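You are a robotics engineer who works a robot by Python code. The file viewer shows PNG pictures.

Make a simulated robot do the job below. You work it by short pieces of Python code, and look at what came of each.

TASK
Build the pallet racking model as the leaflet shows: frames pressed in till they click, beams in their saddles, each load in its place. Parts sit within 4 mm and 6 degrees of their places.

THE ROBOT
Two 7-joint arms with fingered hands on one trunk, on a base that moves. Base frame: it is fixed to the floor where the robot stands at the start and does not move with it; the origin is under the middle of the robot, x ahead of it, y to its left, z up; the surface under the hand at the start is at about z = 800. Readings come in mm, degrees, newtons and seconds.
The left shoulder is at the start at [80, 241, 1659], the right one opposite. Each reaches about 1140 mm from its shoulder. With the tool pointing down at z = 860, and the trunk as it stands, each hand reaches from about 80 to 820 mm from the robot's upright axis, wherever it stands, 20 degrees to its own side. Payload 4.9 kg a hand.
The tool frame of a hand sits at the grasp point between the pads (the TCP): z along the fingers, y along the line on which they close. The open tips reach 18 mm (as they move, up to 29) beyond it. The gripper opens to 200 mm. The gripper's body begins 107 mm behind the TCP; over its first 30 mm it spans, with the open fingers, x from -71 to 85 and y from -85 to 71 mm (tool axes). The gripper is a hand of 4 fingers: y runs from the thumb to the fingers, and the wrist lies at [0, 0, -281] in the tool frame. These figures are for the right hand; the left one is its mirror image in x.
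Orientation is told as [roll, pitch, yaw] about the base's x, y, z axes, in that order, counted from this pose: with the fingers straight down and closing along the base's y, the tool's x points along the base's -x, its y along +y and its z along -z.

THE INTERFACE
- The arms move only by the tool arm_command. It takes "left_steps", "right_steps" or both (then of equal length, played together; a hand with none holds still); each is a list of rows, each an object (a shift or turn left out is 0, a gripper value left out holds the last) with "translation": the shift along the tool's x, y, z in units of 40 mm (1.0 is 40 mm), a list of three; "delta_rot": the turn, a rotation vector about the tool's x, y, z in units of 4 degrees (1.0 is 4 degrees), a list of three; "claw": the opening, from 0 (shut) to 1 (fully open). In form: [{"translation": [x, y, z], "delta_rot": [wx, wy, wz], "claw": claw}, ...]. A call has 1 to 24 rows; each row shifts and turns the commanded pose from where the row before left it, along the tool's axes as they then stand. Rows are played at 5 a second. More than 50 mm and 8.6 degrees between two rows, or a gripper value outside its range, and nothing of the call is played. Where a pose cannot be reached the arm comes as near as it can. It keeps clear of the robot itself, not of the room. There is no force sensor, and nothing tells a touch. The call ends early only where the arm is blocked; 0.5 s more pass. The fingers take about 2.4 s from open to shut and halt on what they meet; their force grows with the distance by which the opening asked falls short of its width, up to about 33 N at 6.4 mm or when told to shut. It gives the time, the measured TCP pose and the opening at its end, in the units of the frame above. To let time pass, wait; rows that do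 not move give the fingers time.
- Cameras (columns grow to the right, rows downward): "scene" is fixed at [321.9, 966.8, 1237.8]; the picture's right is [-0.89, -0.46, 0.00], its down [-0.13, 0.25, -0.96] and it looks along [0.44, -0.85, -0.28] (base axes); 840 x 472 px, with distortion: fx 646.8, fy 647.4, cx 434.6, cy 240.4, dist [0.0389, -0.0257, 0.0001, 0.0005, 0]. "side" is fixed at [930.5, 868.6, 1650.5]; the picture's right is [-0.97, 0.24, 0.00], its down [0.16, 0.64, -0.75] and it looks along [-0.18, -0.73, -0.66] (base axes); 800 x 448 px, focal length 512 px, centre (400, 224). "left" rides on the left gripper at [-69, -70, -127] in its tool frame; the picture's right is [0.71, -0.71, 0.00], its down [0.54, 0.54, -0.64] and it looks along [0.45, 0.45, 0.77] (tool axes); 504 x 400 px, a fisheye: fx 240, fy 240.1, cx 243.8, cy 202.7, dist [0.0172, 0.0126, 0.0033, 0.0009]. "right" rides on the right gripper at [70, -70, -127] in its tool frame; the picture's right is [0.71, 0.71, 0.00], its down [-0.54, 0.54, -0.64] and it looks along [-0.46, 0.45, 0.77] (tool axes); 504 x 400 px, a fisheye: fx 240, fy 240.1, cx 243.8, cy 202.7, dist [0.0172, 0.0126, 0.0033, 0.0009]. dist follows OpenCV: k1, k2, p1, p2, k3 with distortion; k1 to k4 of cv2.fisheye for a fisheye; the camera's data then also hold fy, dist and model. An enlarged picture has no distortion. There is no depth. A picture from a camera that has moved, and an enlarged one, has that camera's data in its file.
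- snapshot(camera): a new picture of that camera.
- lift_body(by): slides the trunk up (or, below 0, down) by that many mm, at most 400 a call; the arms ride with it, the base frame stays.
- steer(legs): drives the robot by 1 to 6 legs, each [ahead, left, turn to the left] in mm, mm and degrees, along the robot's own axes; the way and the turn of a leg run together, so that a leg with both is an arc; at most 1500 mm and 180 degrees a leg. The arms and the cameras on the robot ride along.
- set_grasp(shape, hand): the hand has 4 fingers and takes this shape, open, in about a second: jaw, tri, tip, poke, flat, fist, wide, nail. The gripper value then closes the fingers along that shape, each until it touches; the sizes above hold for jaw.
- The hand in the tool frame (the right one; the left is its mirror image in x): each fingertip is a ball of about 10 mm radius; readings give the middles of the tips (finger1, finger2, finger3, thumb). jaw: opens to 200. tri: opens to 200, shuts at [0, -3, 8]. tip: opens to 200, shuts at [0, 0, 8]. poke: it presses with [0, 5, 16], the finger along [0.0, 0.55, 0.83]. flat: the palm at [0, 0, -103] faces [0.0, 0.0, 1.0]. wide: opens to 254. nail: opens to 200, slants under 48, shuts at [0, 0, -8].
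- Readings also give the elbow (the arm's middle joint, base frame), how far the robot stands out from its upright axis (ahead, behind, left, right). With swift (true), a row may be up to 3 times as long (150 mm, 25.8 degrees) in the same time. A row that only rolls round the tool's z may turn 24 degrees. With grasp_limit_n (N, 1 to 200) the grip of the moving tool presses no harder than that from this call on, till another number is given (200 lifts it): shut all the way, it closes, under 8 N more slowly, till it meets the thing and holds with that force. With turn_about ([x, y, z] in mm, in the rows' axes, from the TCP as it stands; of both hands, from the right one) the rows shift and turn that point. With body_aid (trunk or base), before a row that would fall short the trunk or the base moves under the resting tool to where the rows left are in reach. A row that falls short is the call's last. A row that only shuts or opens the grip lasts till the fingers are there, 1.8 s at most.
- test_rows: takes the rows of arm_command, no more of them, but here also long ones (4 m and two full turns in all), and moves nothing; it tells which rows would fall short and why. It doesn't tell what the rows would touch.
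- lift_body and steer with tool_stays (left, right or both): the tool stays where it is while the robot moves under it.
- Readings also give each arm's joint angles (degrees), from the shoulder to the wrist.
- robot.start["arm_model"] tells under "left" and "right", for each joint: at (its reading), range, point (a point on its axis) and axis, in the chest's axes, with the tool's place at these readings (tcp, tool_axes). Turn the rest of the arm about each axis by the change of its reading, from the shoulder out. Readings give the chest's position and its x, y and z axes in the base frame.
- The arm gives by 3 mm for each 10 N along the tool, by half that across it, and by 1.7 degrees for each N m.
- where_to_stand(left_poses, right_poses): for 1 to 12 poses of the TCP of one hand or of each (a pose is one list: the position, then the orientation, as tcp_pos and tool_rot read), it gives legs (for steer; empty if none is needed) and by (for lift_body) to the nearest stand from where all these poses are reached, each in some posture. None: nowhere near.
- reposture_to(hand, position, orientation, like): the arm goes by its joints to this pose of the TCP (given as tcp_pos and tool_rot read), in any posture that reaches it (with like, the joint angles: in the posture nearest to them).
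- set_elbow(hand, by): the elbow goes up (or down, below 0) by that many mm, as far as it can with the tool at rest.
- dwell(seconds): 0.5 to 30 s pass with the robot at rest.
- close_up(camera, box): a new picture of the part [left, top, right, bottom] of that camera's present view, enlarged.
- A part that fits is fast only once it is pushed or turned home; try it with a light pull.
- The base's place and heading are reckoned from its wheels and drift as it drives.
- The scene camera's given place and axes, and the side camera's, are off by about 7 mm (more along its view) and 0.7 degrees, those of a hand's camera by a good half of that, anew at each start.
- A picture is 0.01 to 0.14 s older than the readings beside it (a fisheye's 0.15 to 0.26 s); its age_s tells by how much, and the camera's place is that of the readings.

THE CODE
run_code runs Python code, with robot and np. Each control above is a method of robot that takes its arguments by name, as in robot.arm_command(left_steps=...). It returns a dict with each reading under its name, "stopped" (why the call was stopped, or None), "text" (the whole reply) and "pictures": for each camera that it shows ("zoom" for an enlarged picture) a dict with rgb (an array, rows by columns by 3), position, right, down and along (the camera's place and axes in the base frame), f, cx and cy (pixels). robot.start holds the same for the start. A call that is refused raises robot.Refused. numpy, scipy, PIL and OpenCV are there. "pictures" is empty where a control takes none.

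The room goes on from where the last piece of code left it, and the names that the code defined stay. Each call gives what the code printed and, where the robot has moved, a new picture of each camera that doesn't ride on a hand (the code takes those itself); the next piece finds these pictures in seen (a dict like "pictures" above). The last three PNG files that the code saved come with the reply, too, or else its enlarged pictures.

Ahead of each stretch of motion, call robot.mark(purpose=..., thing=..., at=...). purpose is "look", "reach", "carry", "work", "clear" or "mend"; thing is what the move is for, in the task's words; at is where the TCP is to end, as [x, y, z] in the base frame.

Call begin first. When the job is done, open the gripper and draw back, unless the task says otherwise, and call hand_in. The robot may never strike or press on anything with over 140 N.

Request:
begin()

```text
The code runs in /workdir/runs/start0.
time: 0.0
left_tcp_pos: [609.6, 627.6, 1076.2]
left_tool_rot: [0.0, 0.1, 0.0]
left_grip_width: 200.0
left_shape: jaw
left_fingertips: [[-109.4, -0.1, 7.8], [-0.2, 109.8, 8.0], [109.6, -0.1, 8.5], [0.0, -109.6, 8.1]]
left_joint angles: [68.4, 36.1, -52.0, 79.0, 28.3, -101.5, 73.8]
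left_elbow: [217.5, 493.1, 1311.0]
right_tcp_pos: [581.3, -345.8, 1122.3]
right_tool_rot: [0.1, 0.1, -0.1]
right_grip_width: 199.7
right_shape: jaw
right_fingertips: [[109.4, 0.0, 8.2], [0.2, 109.1, 8.0], [-109.4, 0.0, 7.6], [0.2, -110.2, 8.1]]
right_joint angles: [63.2, 81.6, -117.3, 108.9, 71.9, -67.5, -38.6]
right_elbow: [311.6, -617.6, 1577.7]
trunk travel left (down, up): [-677.0, 163.0]
robot x, y, heading: [0.4, 0.4, 0.1]
stands out: [730.0, 300.0, 748.0, 699.0]
chest position: [5.8, 1.0, 1658.8]
chest axes: [[1.0, 0.0, -0.0039], [0.0, 1.0, -0.0002], [0.0039, 0.0002, 1.0]]
at 0 s; pictures: scene, side
```

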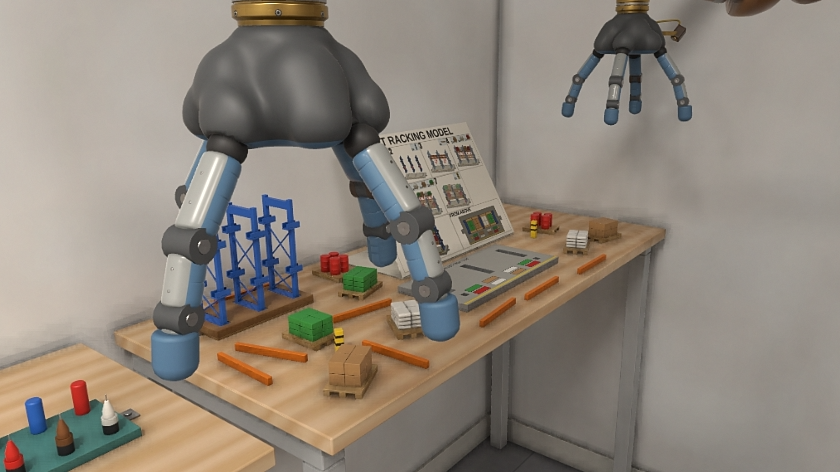

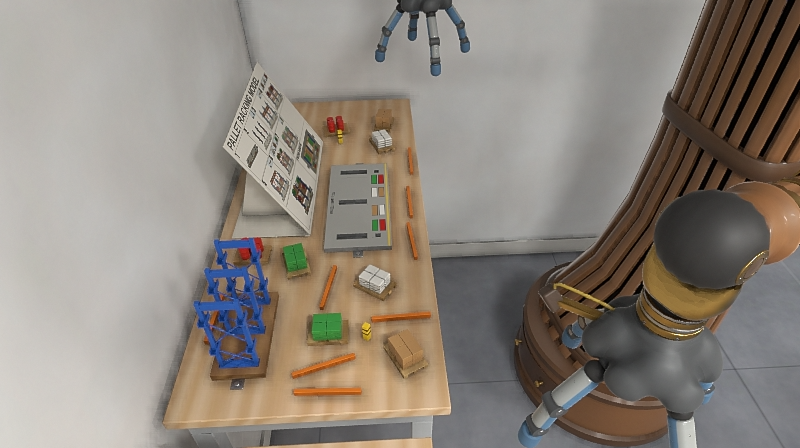

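```python
import numpy as np, cv2
from PIL import Image
print(robot.start.keys())
print(robot.start["arm_model"])
def save(p,name):
    Image.fromarray(p['rgb']).save(name)
r=robot.snapshot(camera='left'); print(r['text']); L0=r['pictures']['left']; save(L0,'L0.png')
r=robot.snapshot(camera='right'); R0=r['pictures']['right']; save(R0,'R0.png')
r=robot.close_up(camera='scene',box=[370,110,530,280]); print(r['text']); z=r['pictures']['zoom']; save(z,'z.png'); print({k:v for k,v in z.items() if k!='rgb'}, z['rgb'].shape)
```

```text
dict_keys(['stopped', 'text', 'time', 'left_tcp_pos', 'left_tool_rot', 'left_grip_width', 'left_shape', 'left_fingertips', 'left_joint angles', 'left_elbow', 'right_tcp_pos', 'right_tool_rot', 'right_grip_width', 'right_shape', 'right_fingertips', 'right_joint angles', 'right_elbow', 'trunk travel left (down, up)', 'robot x, y, heading', 'stands out', 'chest position', 'chest axes', 'pictures', 'arm_model'])
{'left': {'at': [68.39, 36.06, -51.98, 79.03, 28.31, -101.5, 73.79], 'range': [[-107.0, 107.0], [-66.0, 124.0], [-147.0, 147.0], [2.0, 147.0], [-164.0, 164.0], [-115.0, 115.0], [-172.0, 172.0]], 'point': [[73.1, 240.6, 110.8], [73.6, 240.6, 0.5], [103.1, 314.0, -107.8], [209.8, 492.6, -345.4], [335.6, 549.6, -353.9], [599.4, 626.4, -296.2], [599.8, 626.4, -366.2]], 'axis': [[-0.0039, -0.0002, 1.0], [0.9297, -0.3683, 0.0035], [-0.22, -0.5475, 0.8074], [0.3398, -0.8188, -0.4626], [-0.9395, -0.2737, -0.2058], [0.2793, -0.9602, 0.0017], [-0.0069, -0.0002, 1.0]], 'slides': [False, False, False, False, False, False, False], 'tcp': [601.3, 626.5, -576.9], 'tool_axes': [[-1.0, -0.0002, -0.0069], [-0.0002, 1.0, 0.0002], [0.0069, 0.0002, -1.0]]}, 'right': {'at': [63.18, 81.64, -117.27, 108.93, 71.93, -67.46, -38.56], 'range': [[-107.0, 107.0], [-66.0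, 124.0], [-147.0, 147.0], [2.0, 147.0], [-164.0, 164.0], [-115.0, 115.0], [-172.0, 172.0]], 'point': [[73.1, -241.3, 110.7], [73.6, -241.3, 0.4], [133.5, -359.7, -18.9], [305.1, -617.1, -82.6], [409.3, -550.0, -144.4], [571.7, -347.3, -250.8], [572.2, -347.3, -320.8]], 'axis': [[0.0039, 0.0002, -1.0], [-0.8924, -0.4512, -0.0036], [0.447, -0.8829, -0.1438], [0.4637, 0.0912, 0.8813], [0.5786, 0.7221, -0.3792], [0.7817, -0.6236, 0.0052], [0.0069, 0.0003, -1.0]], 'slides': [False, False, False, False, False, False, False], 'tcp': [573.6, -347.3, -531.5], 'tool_axes': [[-1.0, 0.0003, -0.0069], [0.0003, 1.0, 0.0003], [0.0069, 0.0003, -1.0]]}}
taken
2.80 times; it has an f, cx and cy of its own
{'position': array([ 321.9,  966.8, 1237.8]), 'right': array([-0.8873, -0.4611,  0.    ]), 'down': array([-0.1283,  0.247 , -0.9605]), 'along': array([ 0.4429, -0.8523, -0.2783]), 'f': 1809.1, 'cx': 377.0, 'cy': 363.8, 'age_s': 0.041} (475, 840, 3)
at 0 s; pictures: L0.png, R0.png, z.png
```

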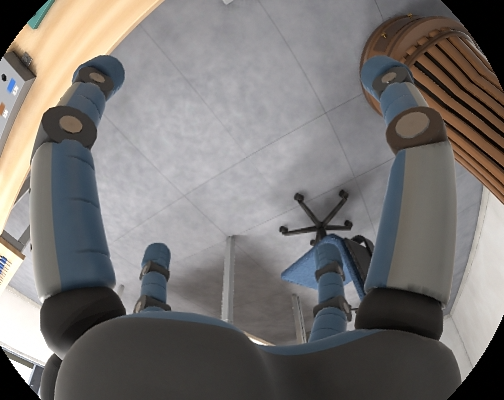

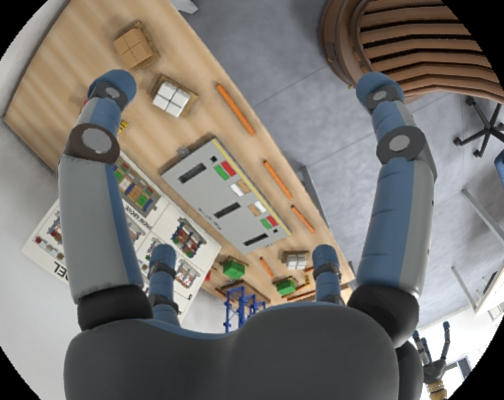

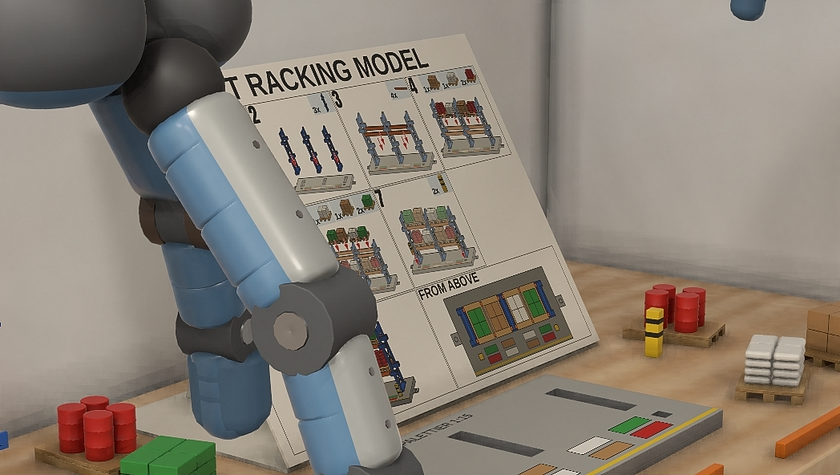

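```python
def cu(cam,box,name=None):
    r=robot.close_up(camera=cam,box=box); z=r['pictures']['zoom']
    if name: save(z,name)
    return z
z1=cu('side',[215,55,335,155],'a.png'); z2=cu('side',[215,140,335,240],'b.png'); z3=cu('scene',[410,130,515,205],'c.png')
```

```text
at 0 s; pictures: a.png, b.png, c.png
```

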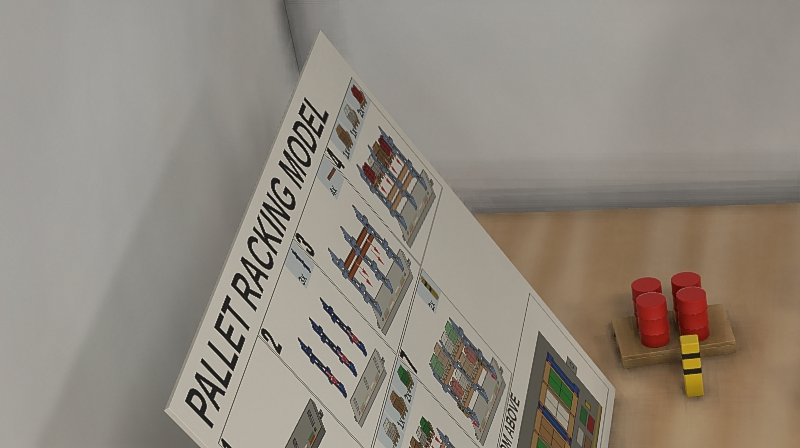

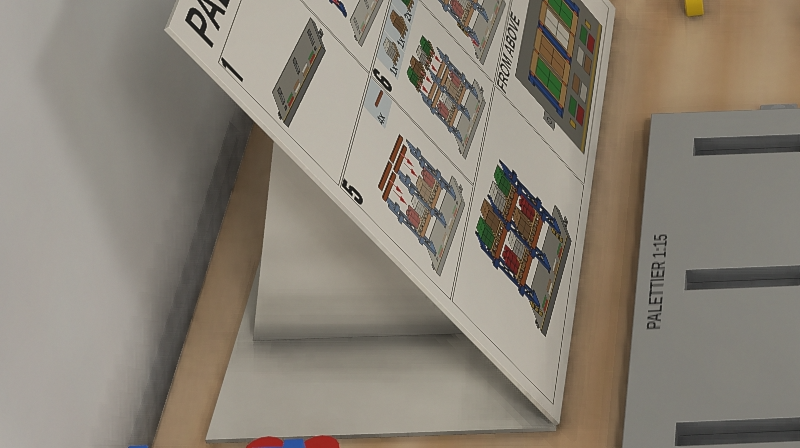

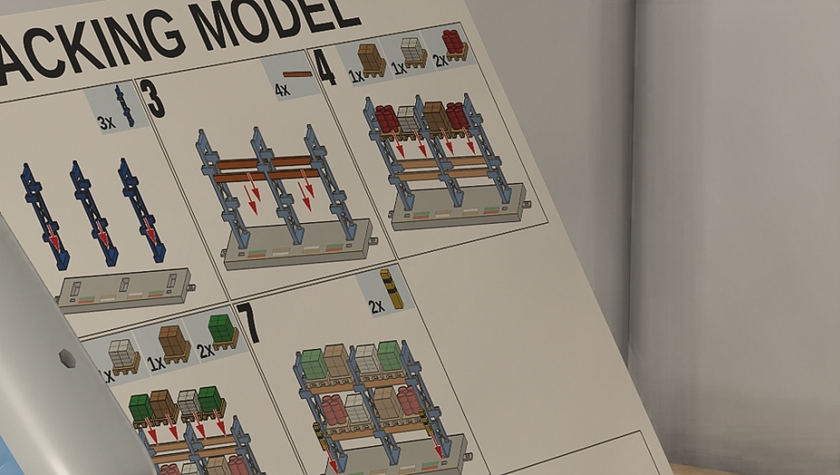

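```python
z1=cu('side',[180,225,290,395],'a.png'); z2=cu('scene',[180,180,320,345],'b.png'); z3=cu('side',[310,155,430,265],'c.png')
```

```text
at 0 s; pictures: a.png, b.png, c.png
```

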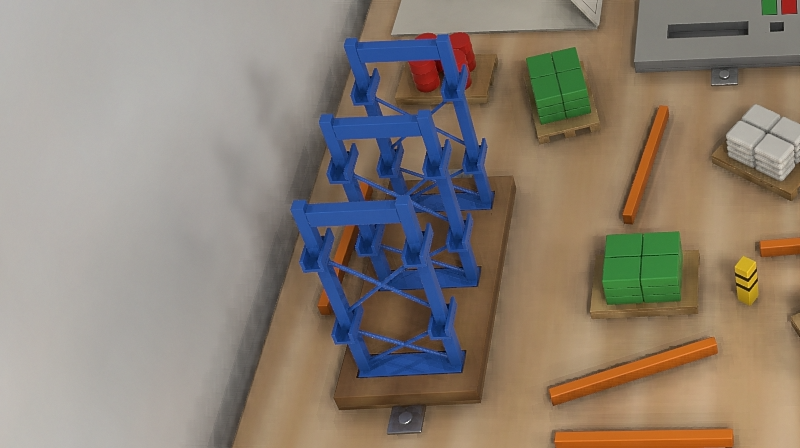

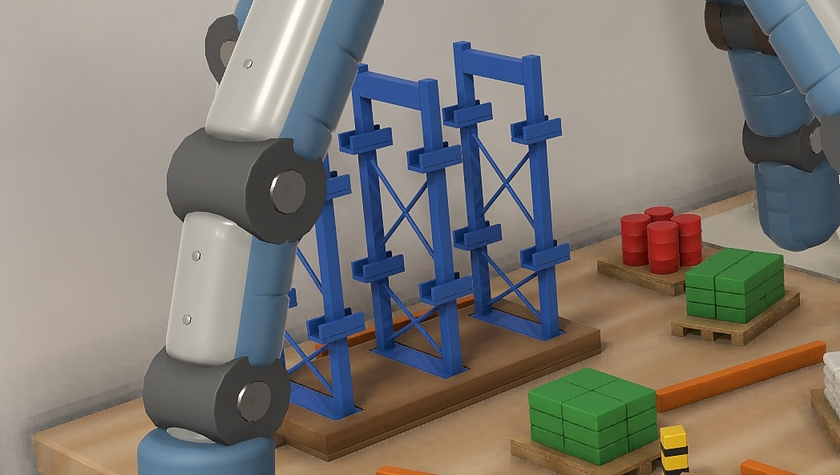

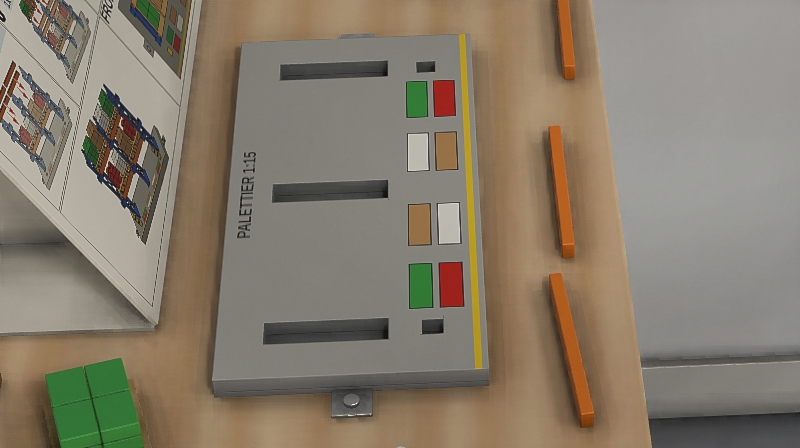

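```python
S0=robot.snapshot(camera='side')['pictures']['side']; C0=robot.snapshot(camera='scene')['pictures']['scene']
print({k:v for k,v in S0.items() if k!='rgb'}); print({k:v for k,v in C0.items() if k!='rgb'}); print({k:v for k,v in R0.items() if k!='rgb'})
z=cu('side',[310,155,430,222]); print({k:v for k,v in z.items() if k!='rgb'}, z['rgb'].shape)
z=cu('right',[150,120,234,186]); print({k:v for k,v in z.items() if k!='rgb'}, z['rgb'].shape)
import inspect
print([m for m in dir(robot) if not m.startswith('_')])
```

```text
{'position': array([ 930.5,  868.6, 1650.5]), 'right': array([-0.9715,  0.2372,  0.    ]), 'down': array([ 0.1573,  0.6442, -0.7485]), 'along': array([-0.1775, -0.7272, -0.6631]), 'f': 512.4, 'cx': 400.0, 'cy': 224.0, 'age_s': 0.029}
{'position': array([ 321.9,  966.8, 1237.8]), 'right': array([-0.8873, -0.4611,  0.    ]), 'down': array([-0.1283,  0.247 , -0.9605]), 'along': array([ 0.4429, -0.8523, -0.2783]), 'f': 646.8, 'cx': 434.6, 'cy': 240.4, 'fy': 647.4, 'dist': array([ 0.0389, -0.0257,  0.0001,  0.0005,  0.    ]), 'model': 'radial', 'age_s': 0.041}
{'position': array([ 512.9, -416. , 1250.3]), 'right': array([-0.7069,  0.7073,  0.    ]), 'down': array([0.5414, 0.5411, 0.6435]), 'along': array([ 0.4552,  0.4548, -0.7655]), 'f': 240.0, 'cx': 243.8, 'cy': 202.7, 'fy': 240.1, 'dist': array([0.0172, 0.0126, 0.0033, 0.0009]), 'model': 'fisheye', 'age_s': 0.208}
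{'position': array([ 930.5,  868.6, 1650.5]), 'right': array([-0.9715,  0.2372,  0.    ]), 'down': array([ 0.1573,  0.6442, -0.7485]), 'along': array([-0.1775, -0.7272, -0.6631]), 'f': 3415.7, 'cx': 600.0, 'cy': 460.7, 'age_s': 0.029} (448, 800, 3)
{'position': array([ 512.9, -416. , 1250.3]), 'right': array([-0.7069,  0.7073,  0.    ]), 'down': array([0.5414, 0.5411, 0.6435]), 'along': array([ 0.4552,  0.4548, -0.7655]), 'f': 1305.0, 'cx': 557.4, 'cy': 543.2, 'age_s': 0.208} (504, 504, 3)
['Refused', 'start']
at 0 s; pictures: 013_zoom.png, 014_zoom.png
```

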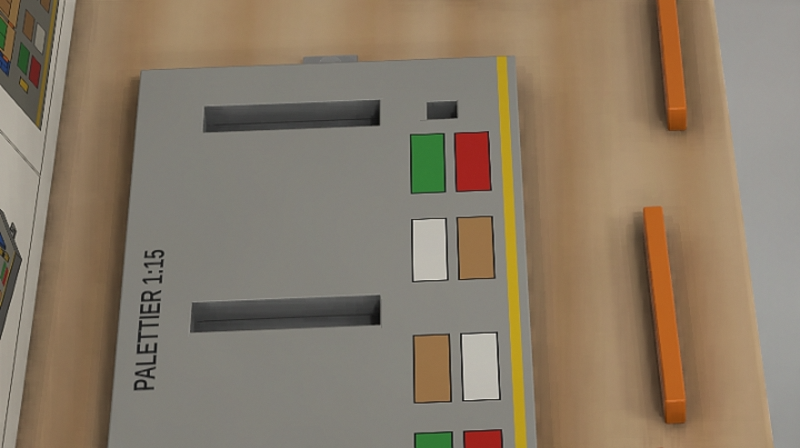

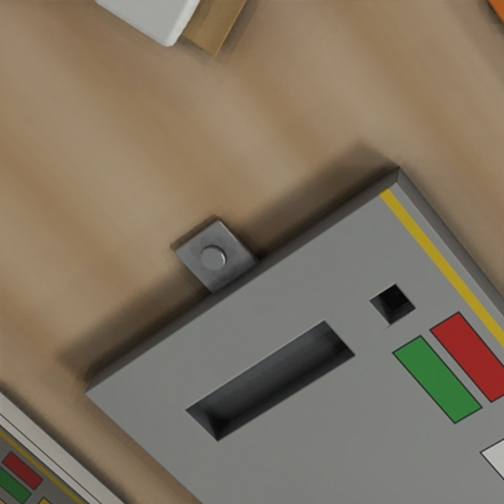

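```python
from scipy.spatial.transform import Rotation as Rot
from scipy.optimize import least_squares
np.set_printoptions(precision=2,suppress=True,linewidth=160)
def camR(p):
    M=np.array([p['right'],p['down'],p['along']],float)
    U,_,Vt=np.linalg.svd(M); return U@Vt
def proj(p,P):
    P=np.asarray(P,float); q=(P-p['position'])@camR(p).T
    x=q[...,0]/q[...,2]; y=q[...,1]/q[...,2]
    m=p.get('model'); fy=p.get('fy',p['f'])
    if m=='fisheye':
        k=p['dist']; r=np.hypot(q[...,0],q[...,1])+1e-12; t=np.arctan2(r,q[...,2])
        td=t*(1+k[0]*t**2+k[1]*t**4+k[2]*t**6+k[3]*t**8); x=q[...,0]/r*td; y=q[...,1]/r*td
    elif m=='radial':
        k1,k2,p1,p2,k3=p['dist']; r2=x*x+y*y; g=1+k1*r2+k2*r2**2+k3*r2**3
        x,y=x*g+2*p1*x*y+p2*(r2+2*x*x), y*g+p1*(r2+2*y*y)+2*p2*x*y
    else:
        bad=q[...,2]<=1; x=np.where(bad,1e3,x)
    return np.stack([p['f']*x+p['cx'],fy*y+p['cy']],-1)
def ray(p,u,v):
    m=p.get('model'); fy=p.get('fy',p['f']); x=(u-p['cx'])/p['f']; y=(v-p['cy'])/fy
    if m=='fisheye':
        k=p['dist']; td=np.hypot(x,y)+1e-12; t=td
        for _ in range(30): t=td/(1+k[0]*t**2+k[1]*t**4+k[2]*t**6+k[3]*t**8)
        d=np.array([x/td*np.sin(t),y/td*np.sin(t),np.cos(t)])
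    elif m=='radial':
        K=np.array([[p['f'],0,p['cx']],[0,fy,p['cy']],[0,0,1]])
        x,y=cv2.undistortPoints(np.array([[[u,v]]],float),K,np.array(p['dist']))[0,0]; d=np.array([x,y,1])
    else: d=np.array([x,y,1])
    d=camR(p).T@d; return d/np.linalg.norm(d)
def onz(p,u,v,z):
    d=ray(p,u,v); o=p['position']; return o+d*(z-o[2])/d[2]
def tri(*obs):
    A=np.zeros((3,3));b=np.zeros(3); rs=[]
    for p,u,v in obs:
        d=ray(p,u,v); M=np.eye(3)-np.outer(d,d); A+=M; b+=M@p['position']; rs.append((M,p['position']))
    X=np.linalg.solve(A,b); return X,[round(float(np.linalg.norm(M@(X-o))),2) for M,o in rs]
def tiles(cam,box,w,h):
    out=[]
    nx=int(np.ceil((box[2]-box[0])/(w*.92))); ny=int(np.ceil((box[3]-box[1])/(h*.92)))
    for x in np.linspace(box[0],max(box[0],box[2]-w),nx):
        for y in np.linspace(box[1],max(box[1],box[3]-h),ny):
            out.append(cu(cam,[int(x),int(y),int(x+w),int(y+h)]))
    return out
def sample(ts,P):
    img=np.zeros(P.shape[:2]+(3,),np.uint8); best=np.full(P.shape[:2],-1.)
    for t in ts:
        uv=proj(t,P).astype(np.float32); H,W=t['rgb'].shape[:2]
        s=np.minimum(np.minimum(uv[...,0],W-1-uv[...,0]),np.minimum(uv[...,1],H-1-uv[...,1]))
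        m=(s>best)&(s>=0)
        if m.any():
            im=cv2.remap(t['rgb'],uv[...,0]-.5,uv[...,1]-.5,cv2.INTER_LINEAR,borderMode=cv2.BORDER_REPLICATE); img[m]=im[m]; best[m]=s[m]
    return img
ST=tiles('side',[150,50,470,440],133,74); CT=tiles('scene',[100,110,680,460],140,78)
print(len(ST),len(CT))
# leaflet corners
TR,e=tri((C0,467.5,122.5),(S0,257.5,62)); print(TR,e)
BR,e=tri((C0,513.5,231.5),(S0,323,141)); print(BR,e)
# table corners
print(tri((C0,334,447),(S0,451,408)), tri((C0,664,230),(S0,409,98.5)), tri((C0,115,332),(S0,164,420)))
```

```text
18 25
[ 987.71 -485.57 1072.83] [1.88, 1.88]
[ 844.12 -449.3   826.5 ] [0.49, 0.49]
(array([730.64, 435.18, 795.82]), [0.32, 0.32]) (array([ 529.8 , -648.67,  822.39]), [1.74, 1.74]) (array([1225.07,  344.14,  804.23]), [1.34, 1.34])
at 0 s; pictures: 055_zoom.png, 056_zoom.png, 057_zoom.png
```

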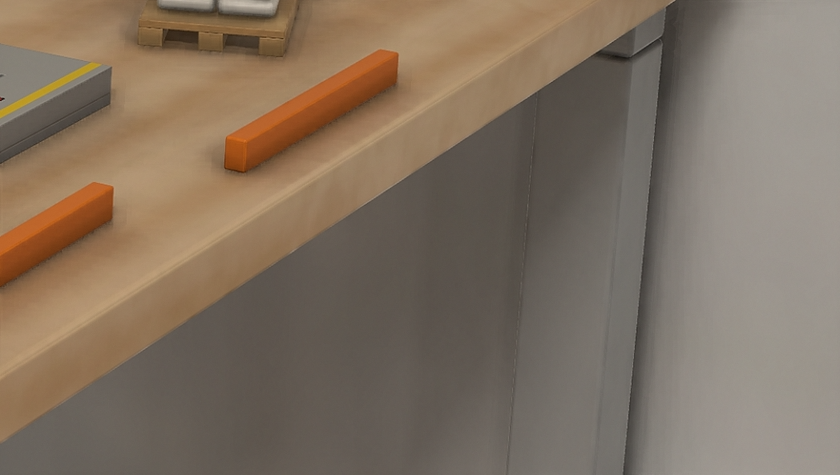

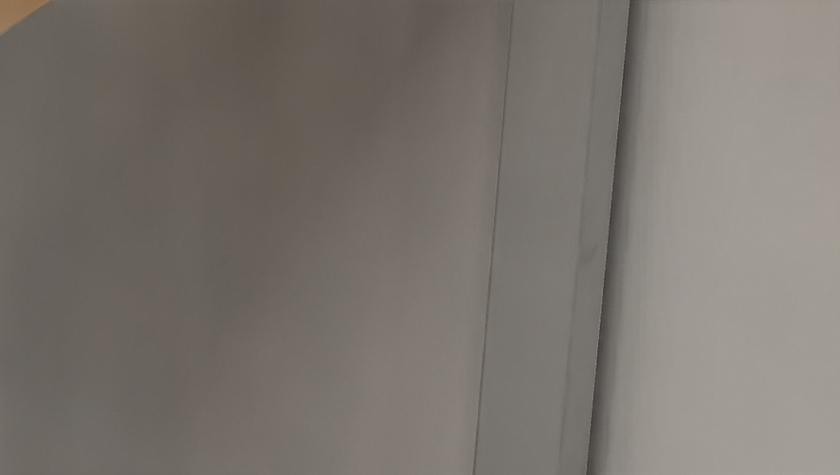

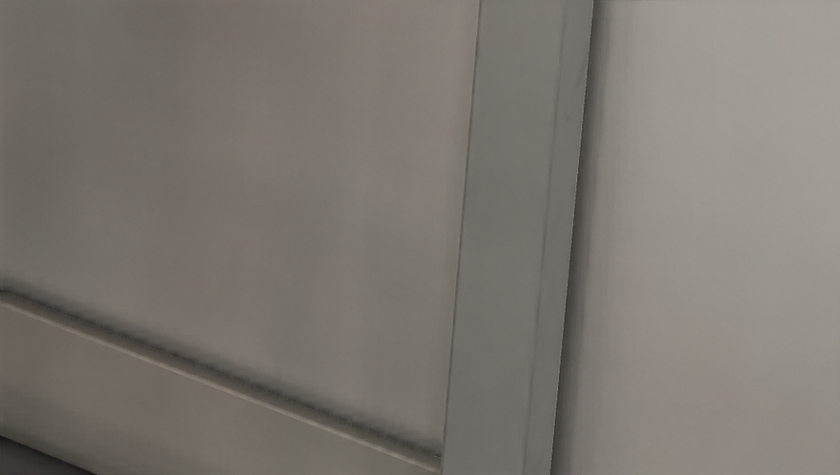

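```python
def zpix(cam0,z,u,v): return proj(cam0,z['position']+1000*ray(z,u,v))
za=cu('side',[215,55,335,155]); zb=cu('side',[215,140,335,240])
c4=np.array([zpix(S0,za,165,410),zpix(S0,za,321,32),zpix(S0,za,615,388),zpix(S0,zb,556,424)]); print(c4)
W,H=1700,1300
Hm=cv2.getPerspectiveTransform(np.float32([[0,0],[W,0],[W,H],[0,H]]),np.float32(c4))
uu,vv=np.meshgrid(np.arange(W),np.arange(H)); q=cv2.perspectiveTransform(np.stack([uu,vv],-1).astype(np.float32),Hm)
P=S0['position']+1000*(np.stack([(q[...,0]-400)/512.4,(q[...,1]-224)/512.4,np.ones_like(q[...,0])],-1)@camR(S0))
im=sample(ST,P); Image.fromarray(im).save('a.png')
```

```text
[[222.53 146.52]
 [257.36  62.14]
 [322.99 141.61]
 [309.82 234.65]]
at 0 s; pictures: a.png
```

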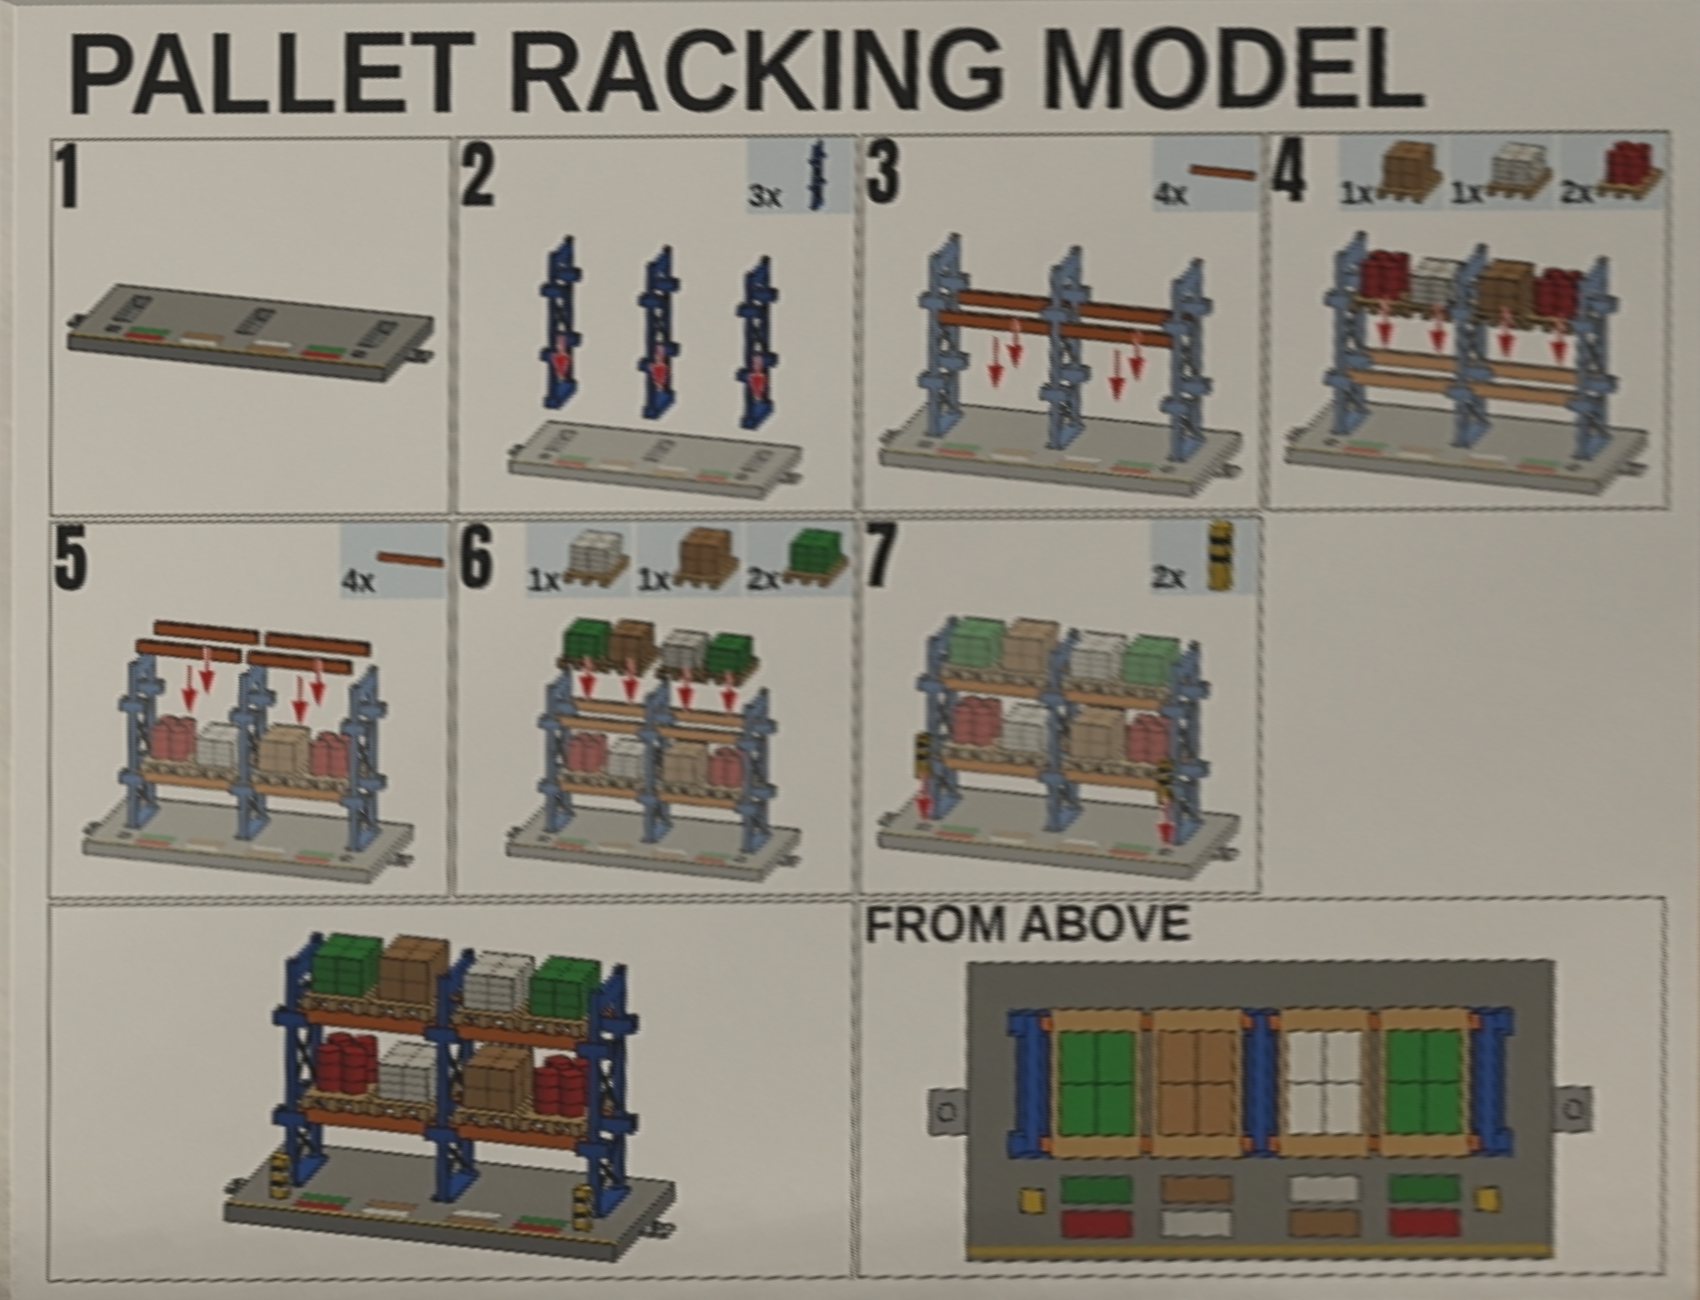

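```python
from PIL import ImageDraw
def ortho(ts,c,ang,hw,hh,z,s,name=None,grid=50):
    # picture up = a axis (turned ang from x), picture left = b axis
    a=np.array([np.cos(np.radians(ang)),np.sin(np.radians(ang)),0]); b=np.array([-a[1],a[0],0])
    W=int(2*hw*s);H=int(2*hh*s); uu,vv=np.meshgrid(np.arange(W)+.5,np.arange(H)+.5)
    A=hh-vv/s; B=hw-uu/s; P=np.array([c[0],c[1],z])+A[...,None]*a+B[...,None]*b
    im=Image.fromarray(sample(ts,P)); d=ImageDraw.Draw(im)
    if grid:
        for k in range(-int(hw//grid),int(hw//grid)+1):
            u=(hw-k*grid)*s; d.line([u,0,u,8],fill=(255,0,255)); d.text((u+2,8),str(k*grid),fill=(255,0,255))
        for k in range(-int(hh//grid),int(hh//grid)+1):
            v=(hh-k*grid)*s; d.line([0,v,8,v],fill=(255,0,255)); d.text((10,v-5),str(k*grid),fill=(255,0,255))
    if name: im.save(name)
    return im
ortho(ST,(870,-150),-10.5,650,320,800,1.4,'a.png')
z=cu('scene',[215,180,315,270],'b.png'); z=cu('side',[190,290,275,395],'c.png')
```

```text
at 0 s; pictures: a.png, b.png, c.png
```

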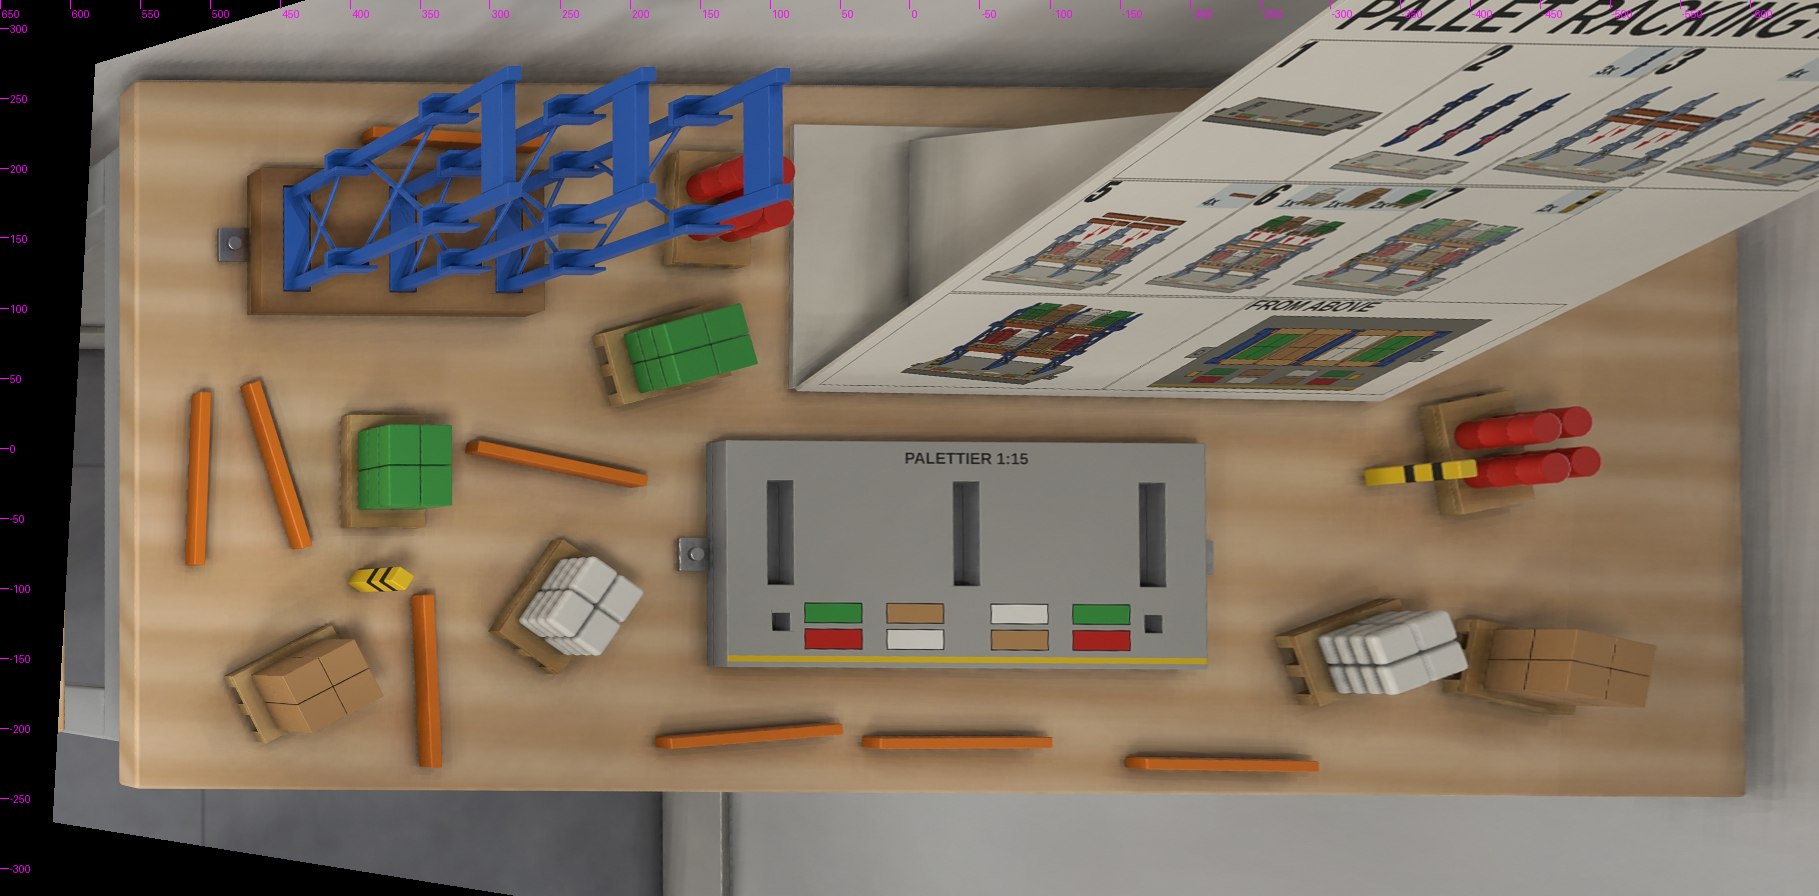

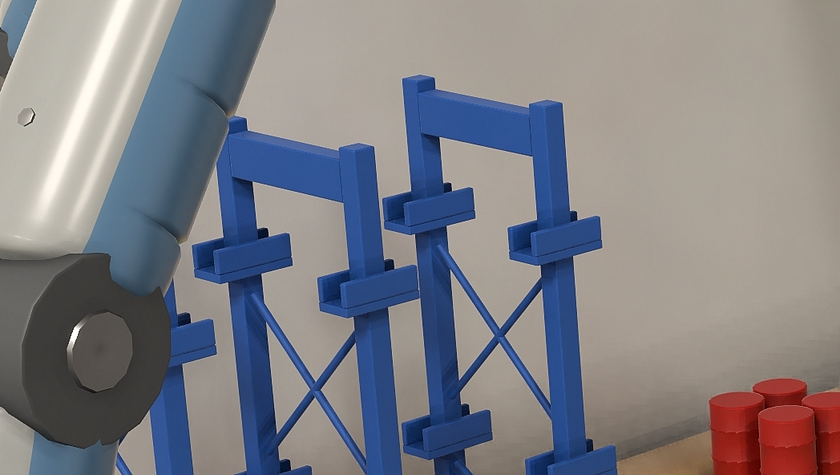

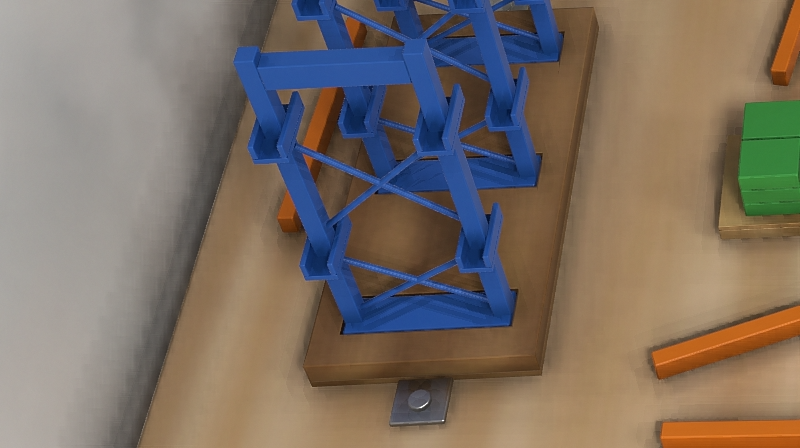

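```python
RT0=tiles('right',[120,10,340,330],70,70)
print(len(RT0))
for ts,n in((ST,'a.png'),(CT,'b.png'),(RT0,'c.png')):
    ortho(ts,(790,-160),-10.7,220,110,820,4,n,grid=20)
print(onz(S0,440,257,0),onz(S0,565,251,0))
```

```text
20
[ 366.14 -679.45    0.  ] [-201.98 -580.54    0.  ]
at 0 s; pictures: a.png, b.png, c.png
```

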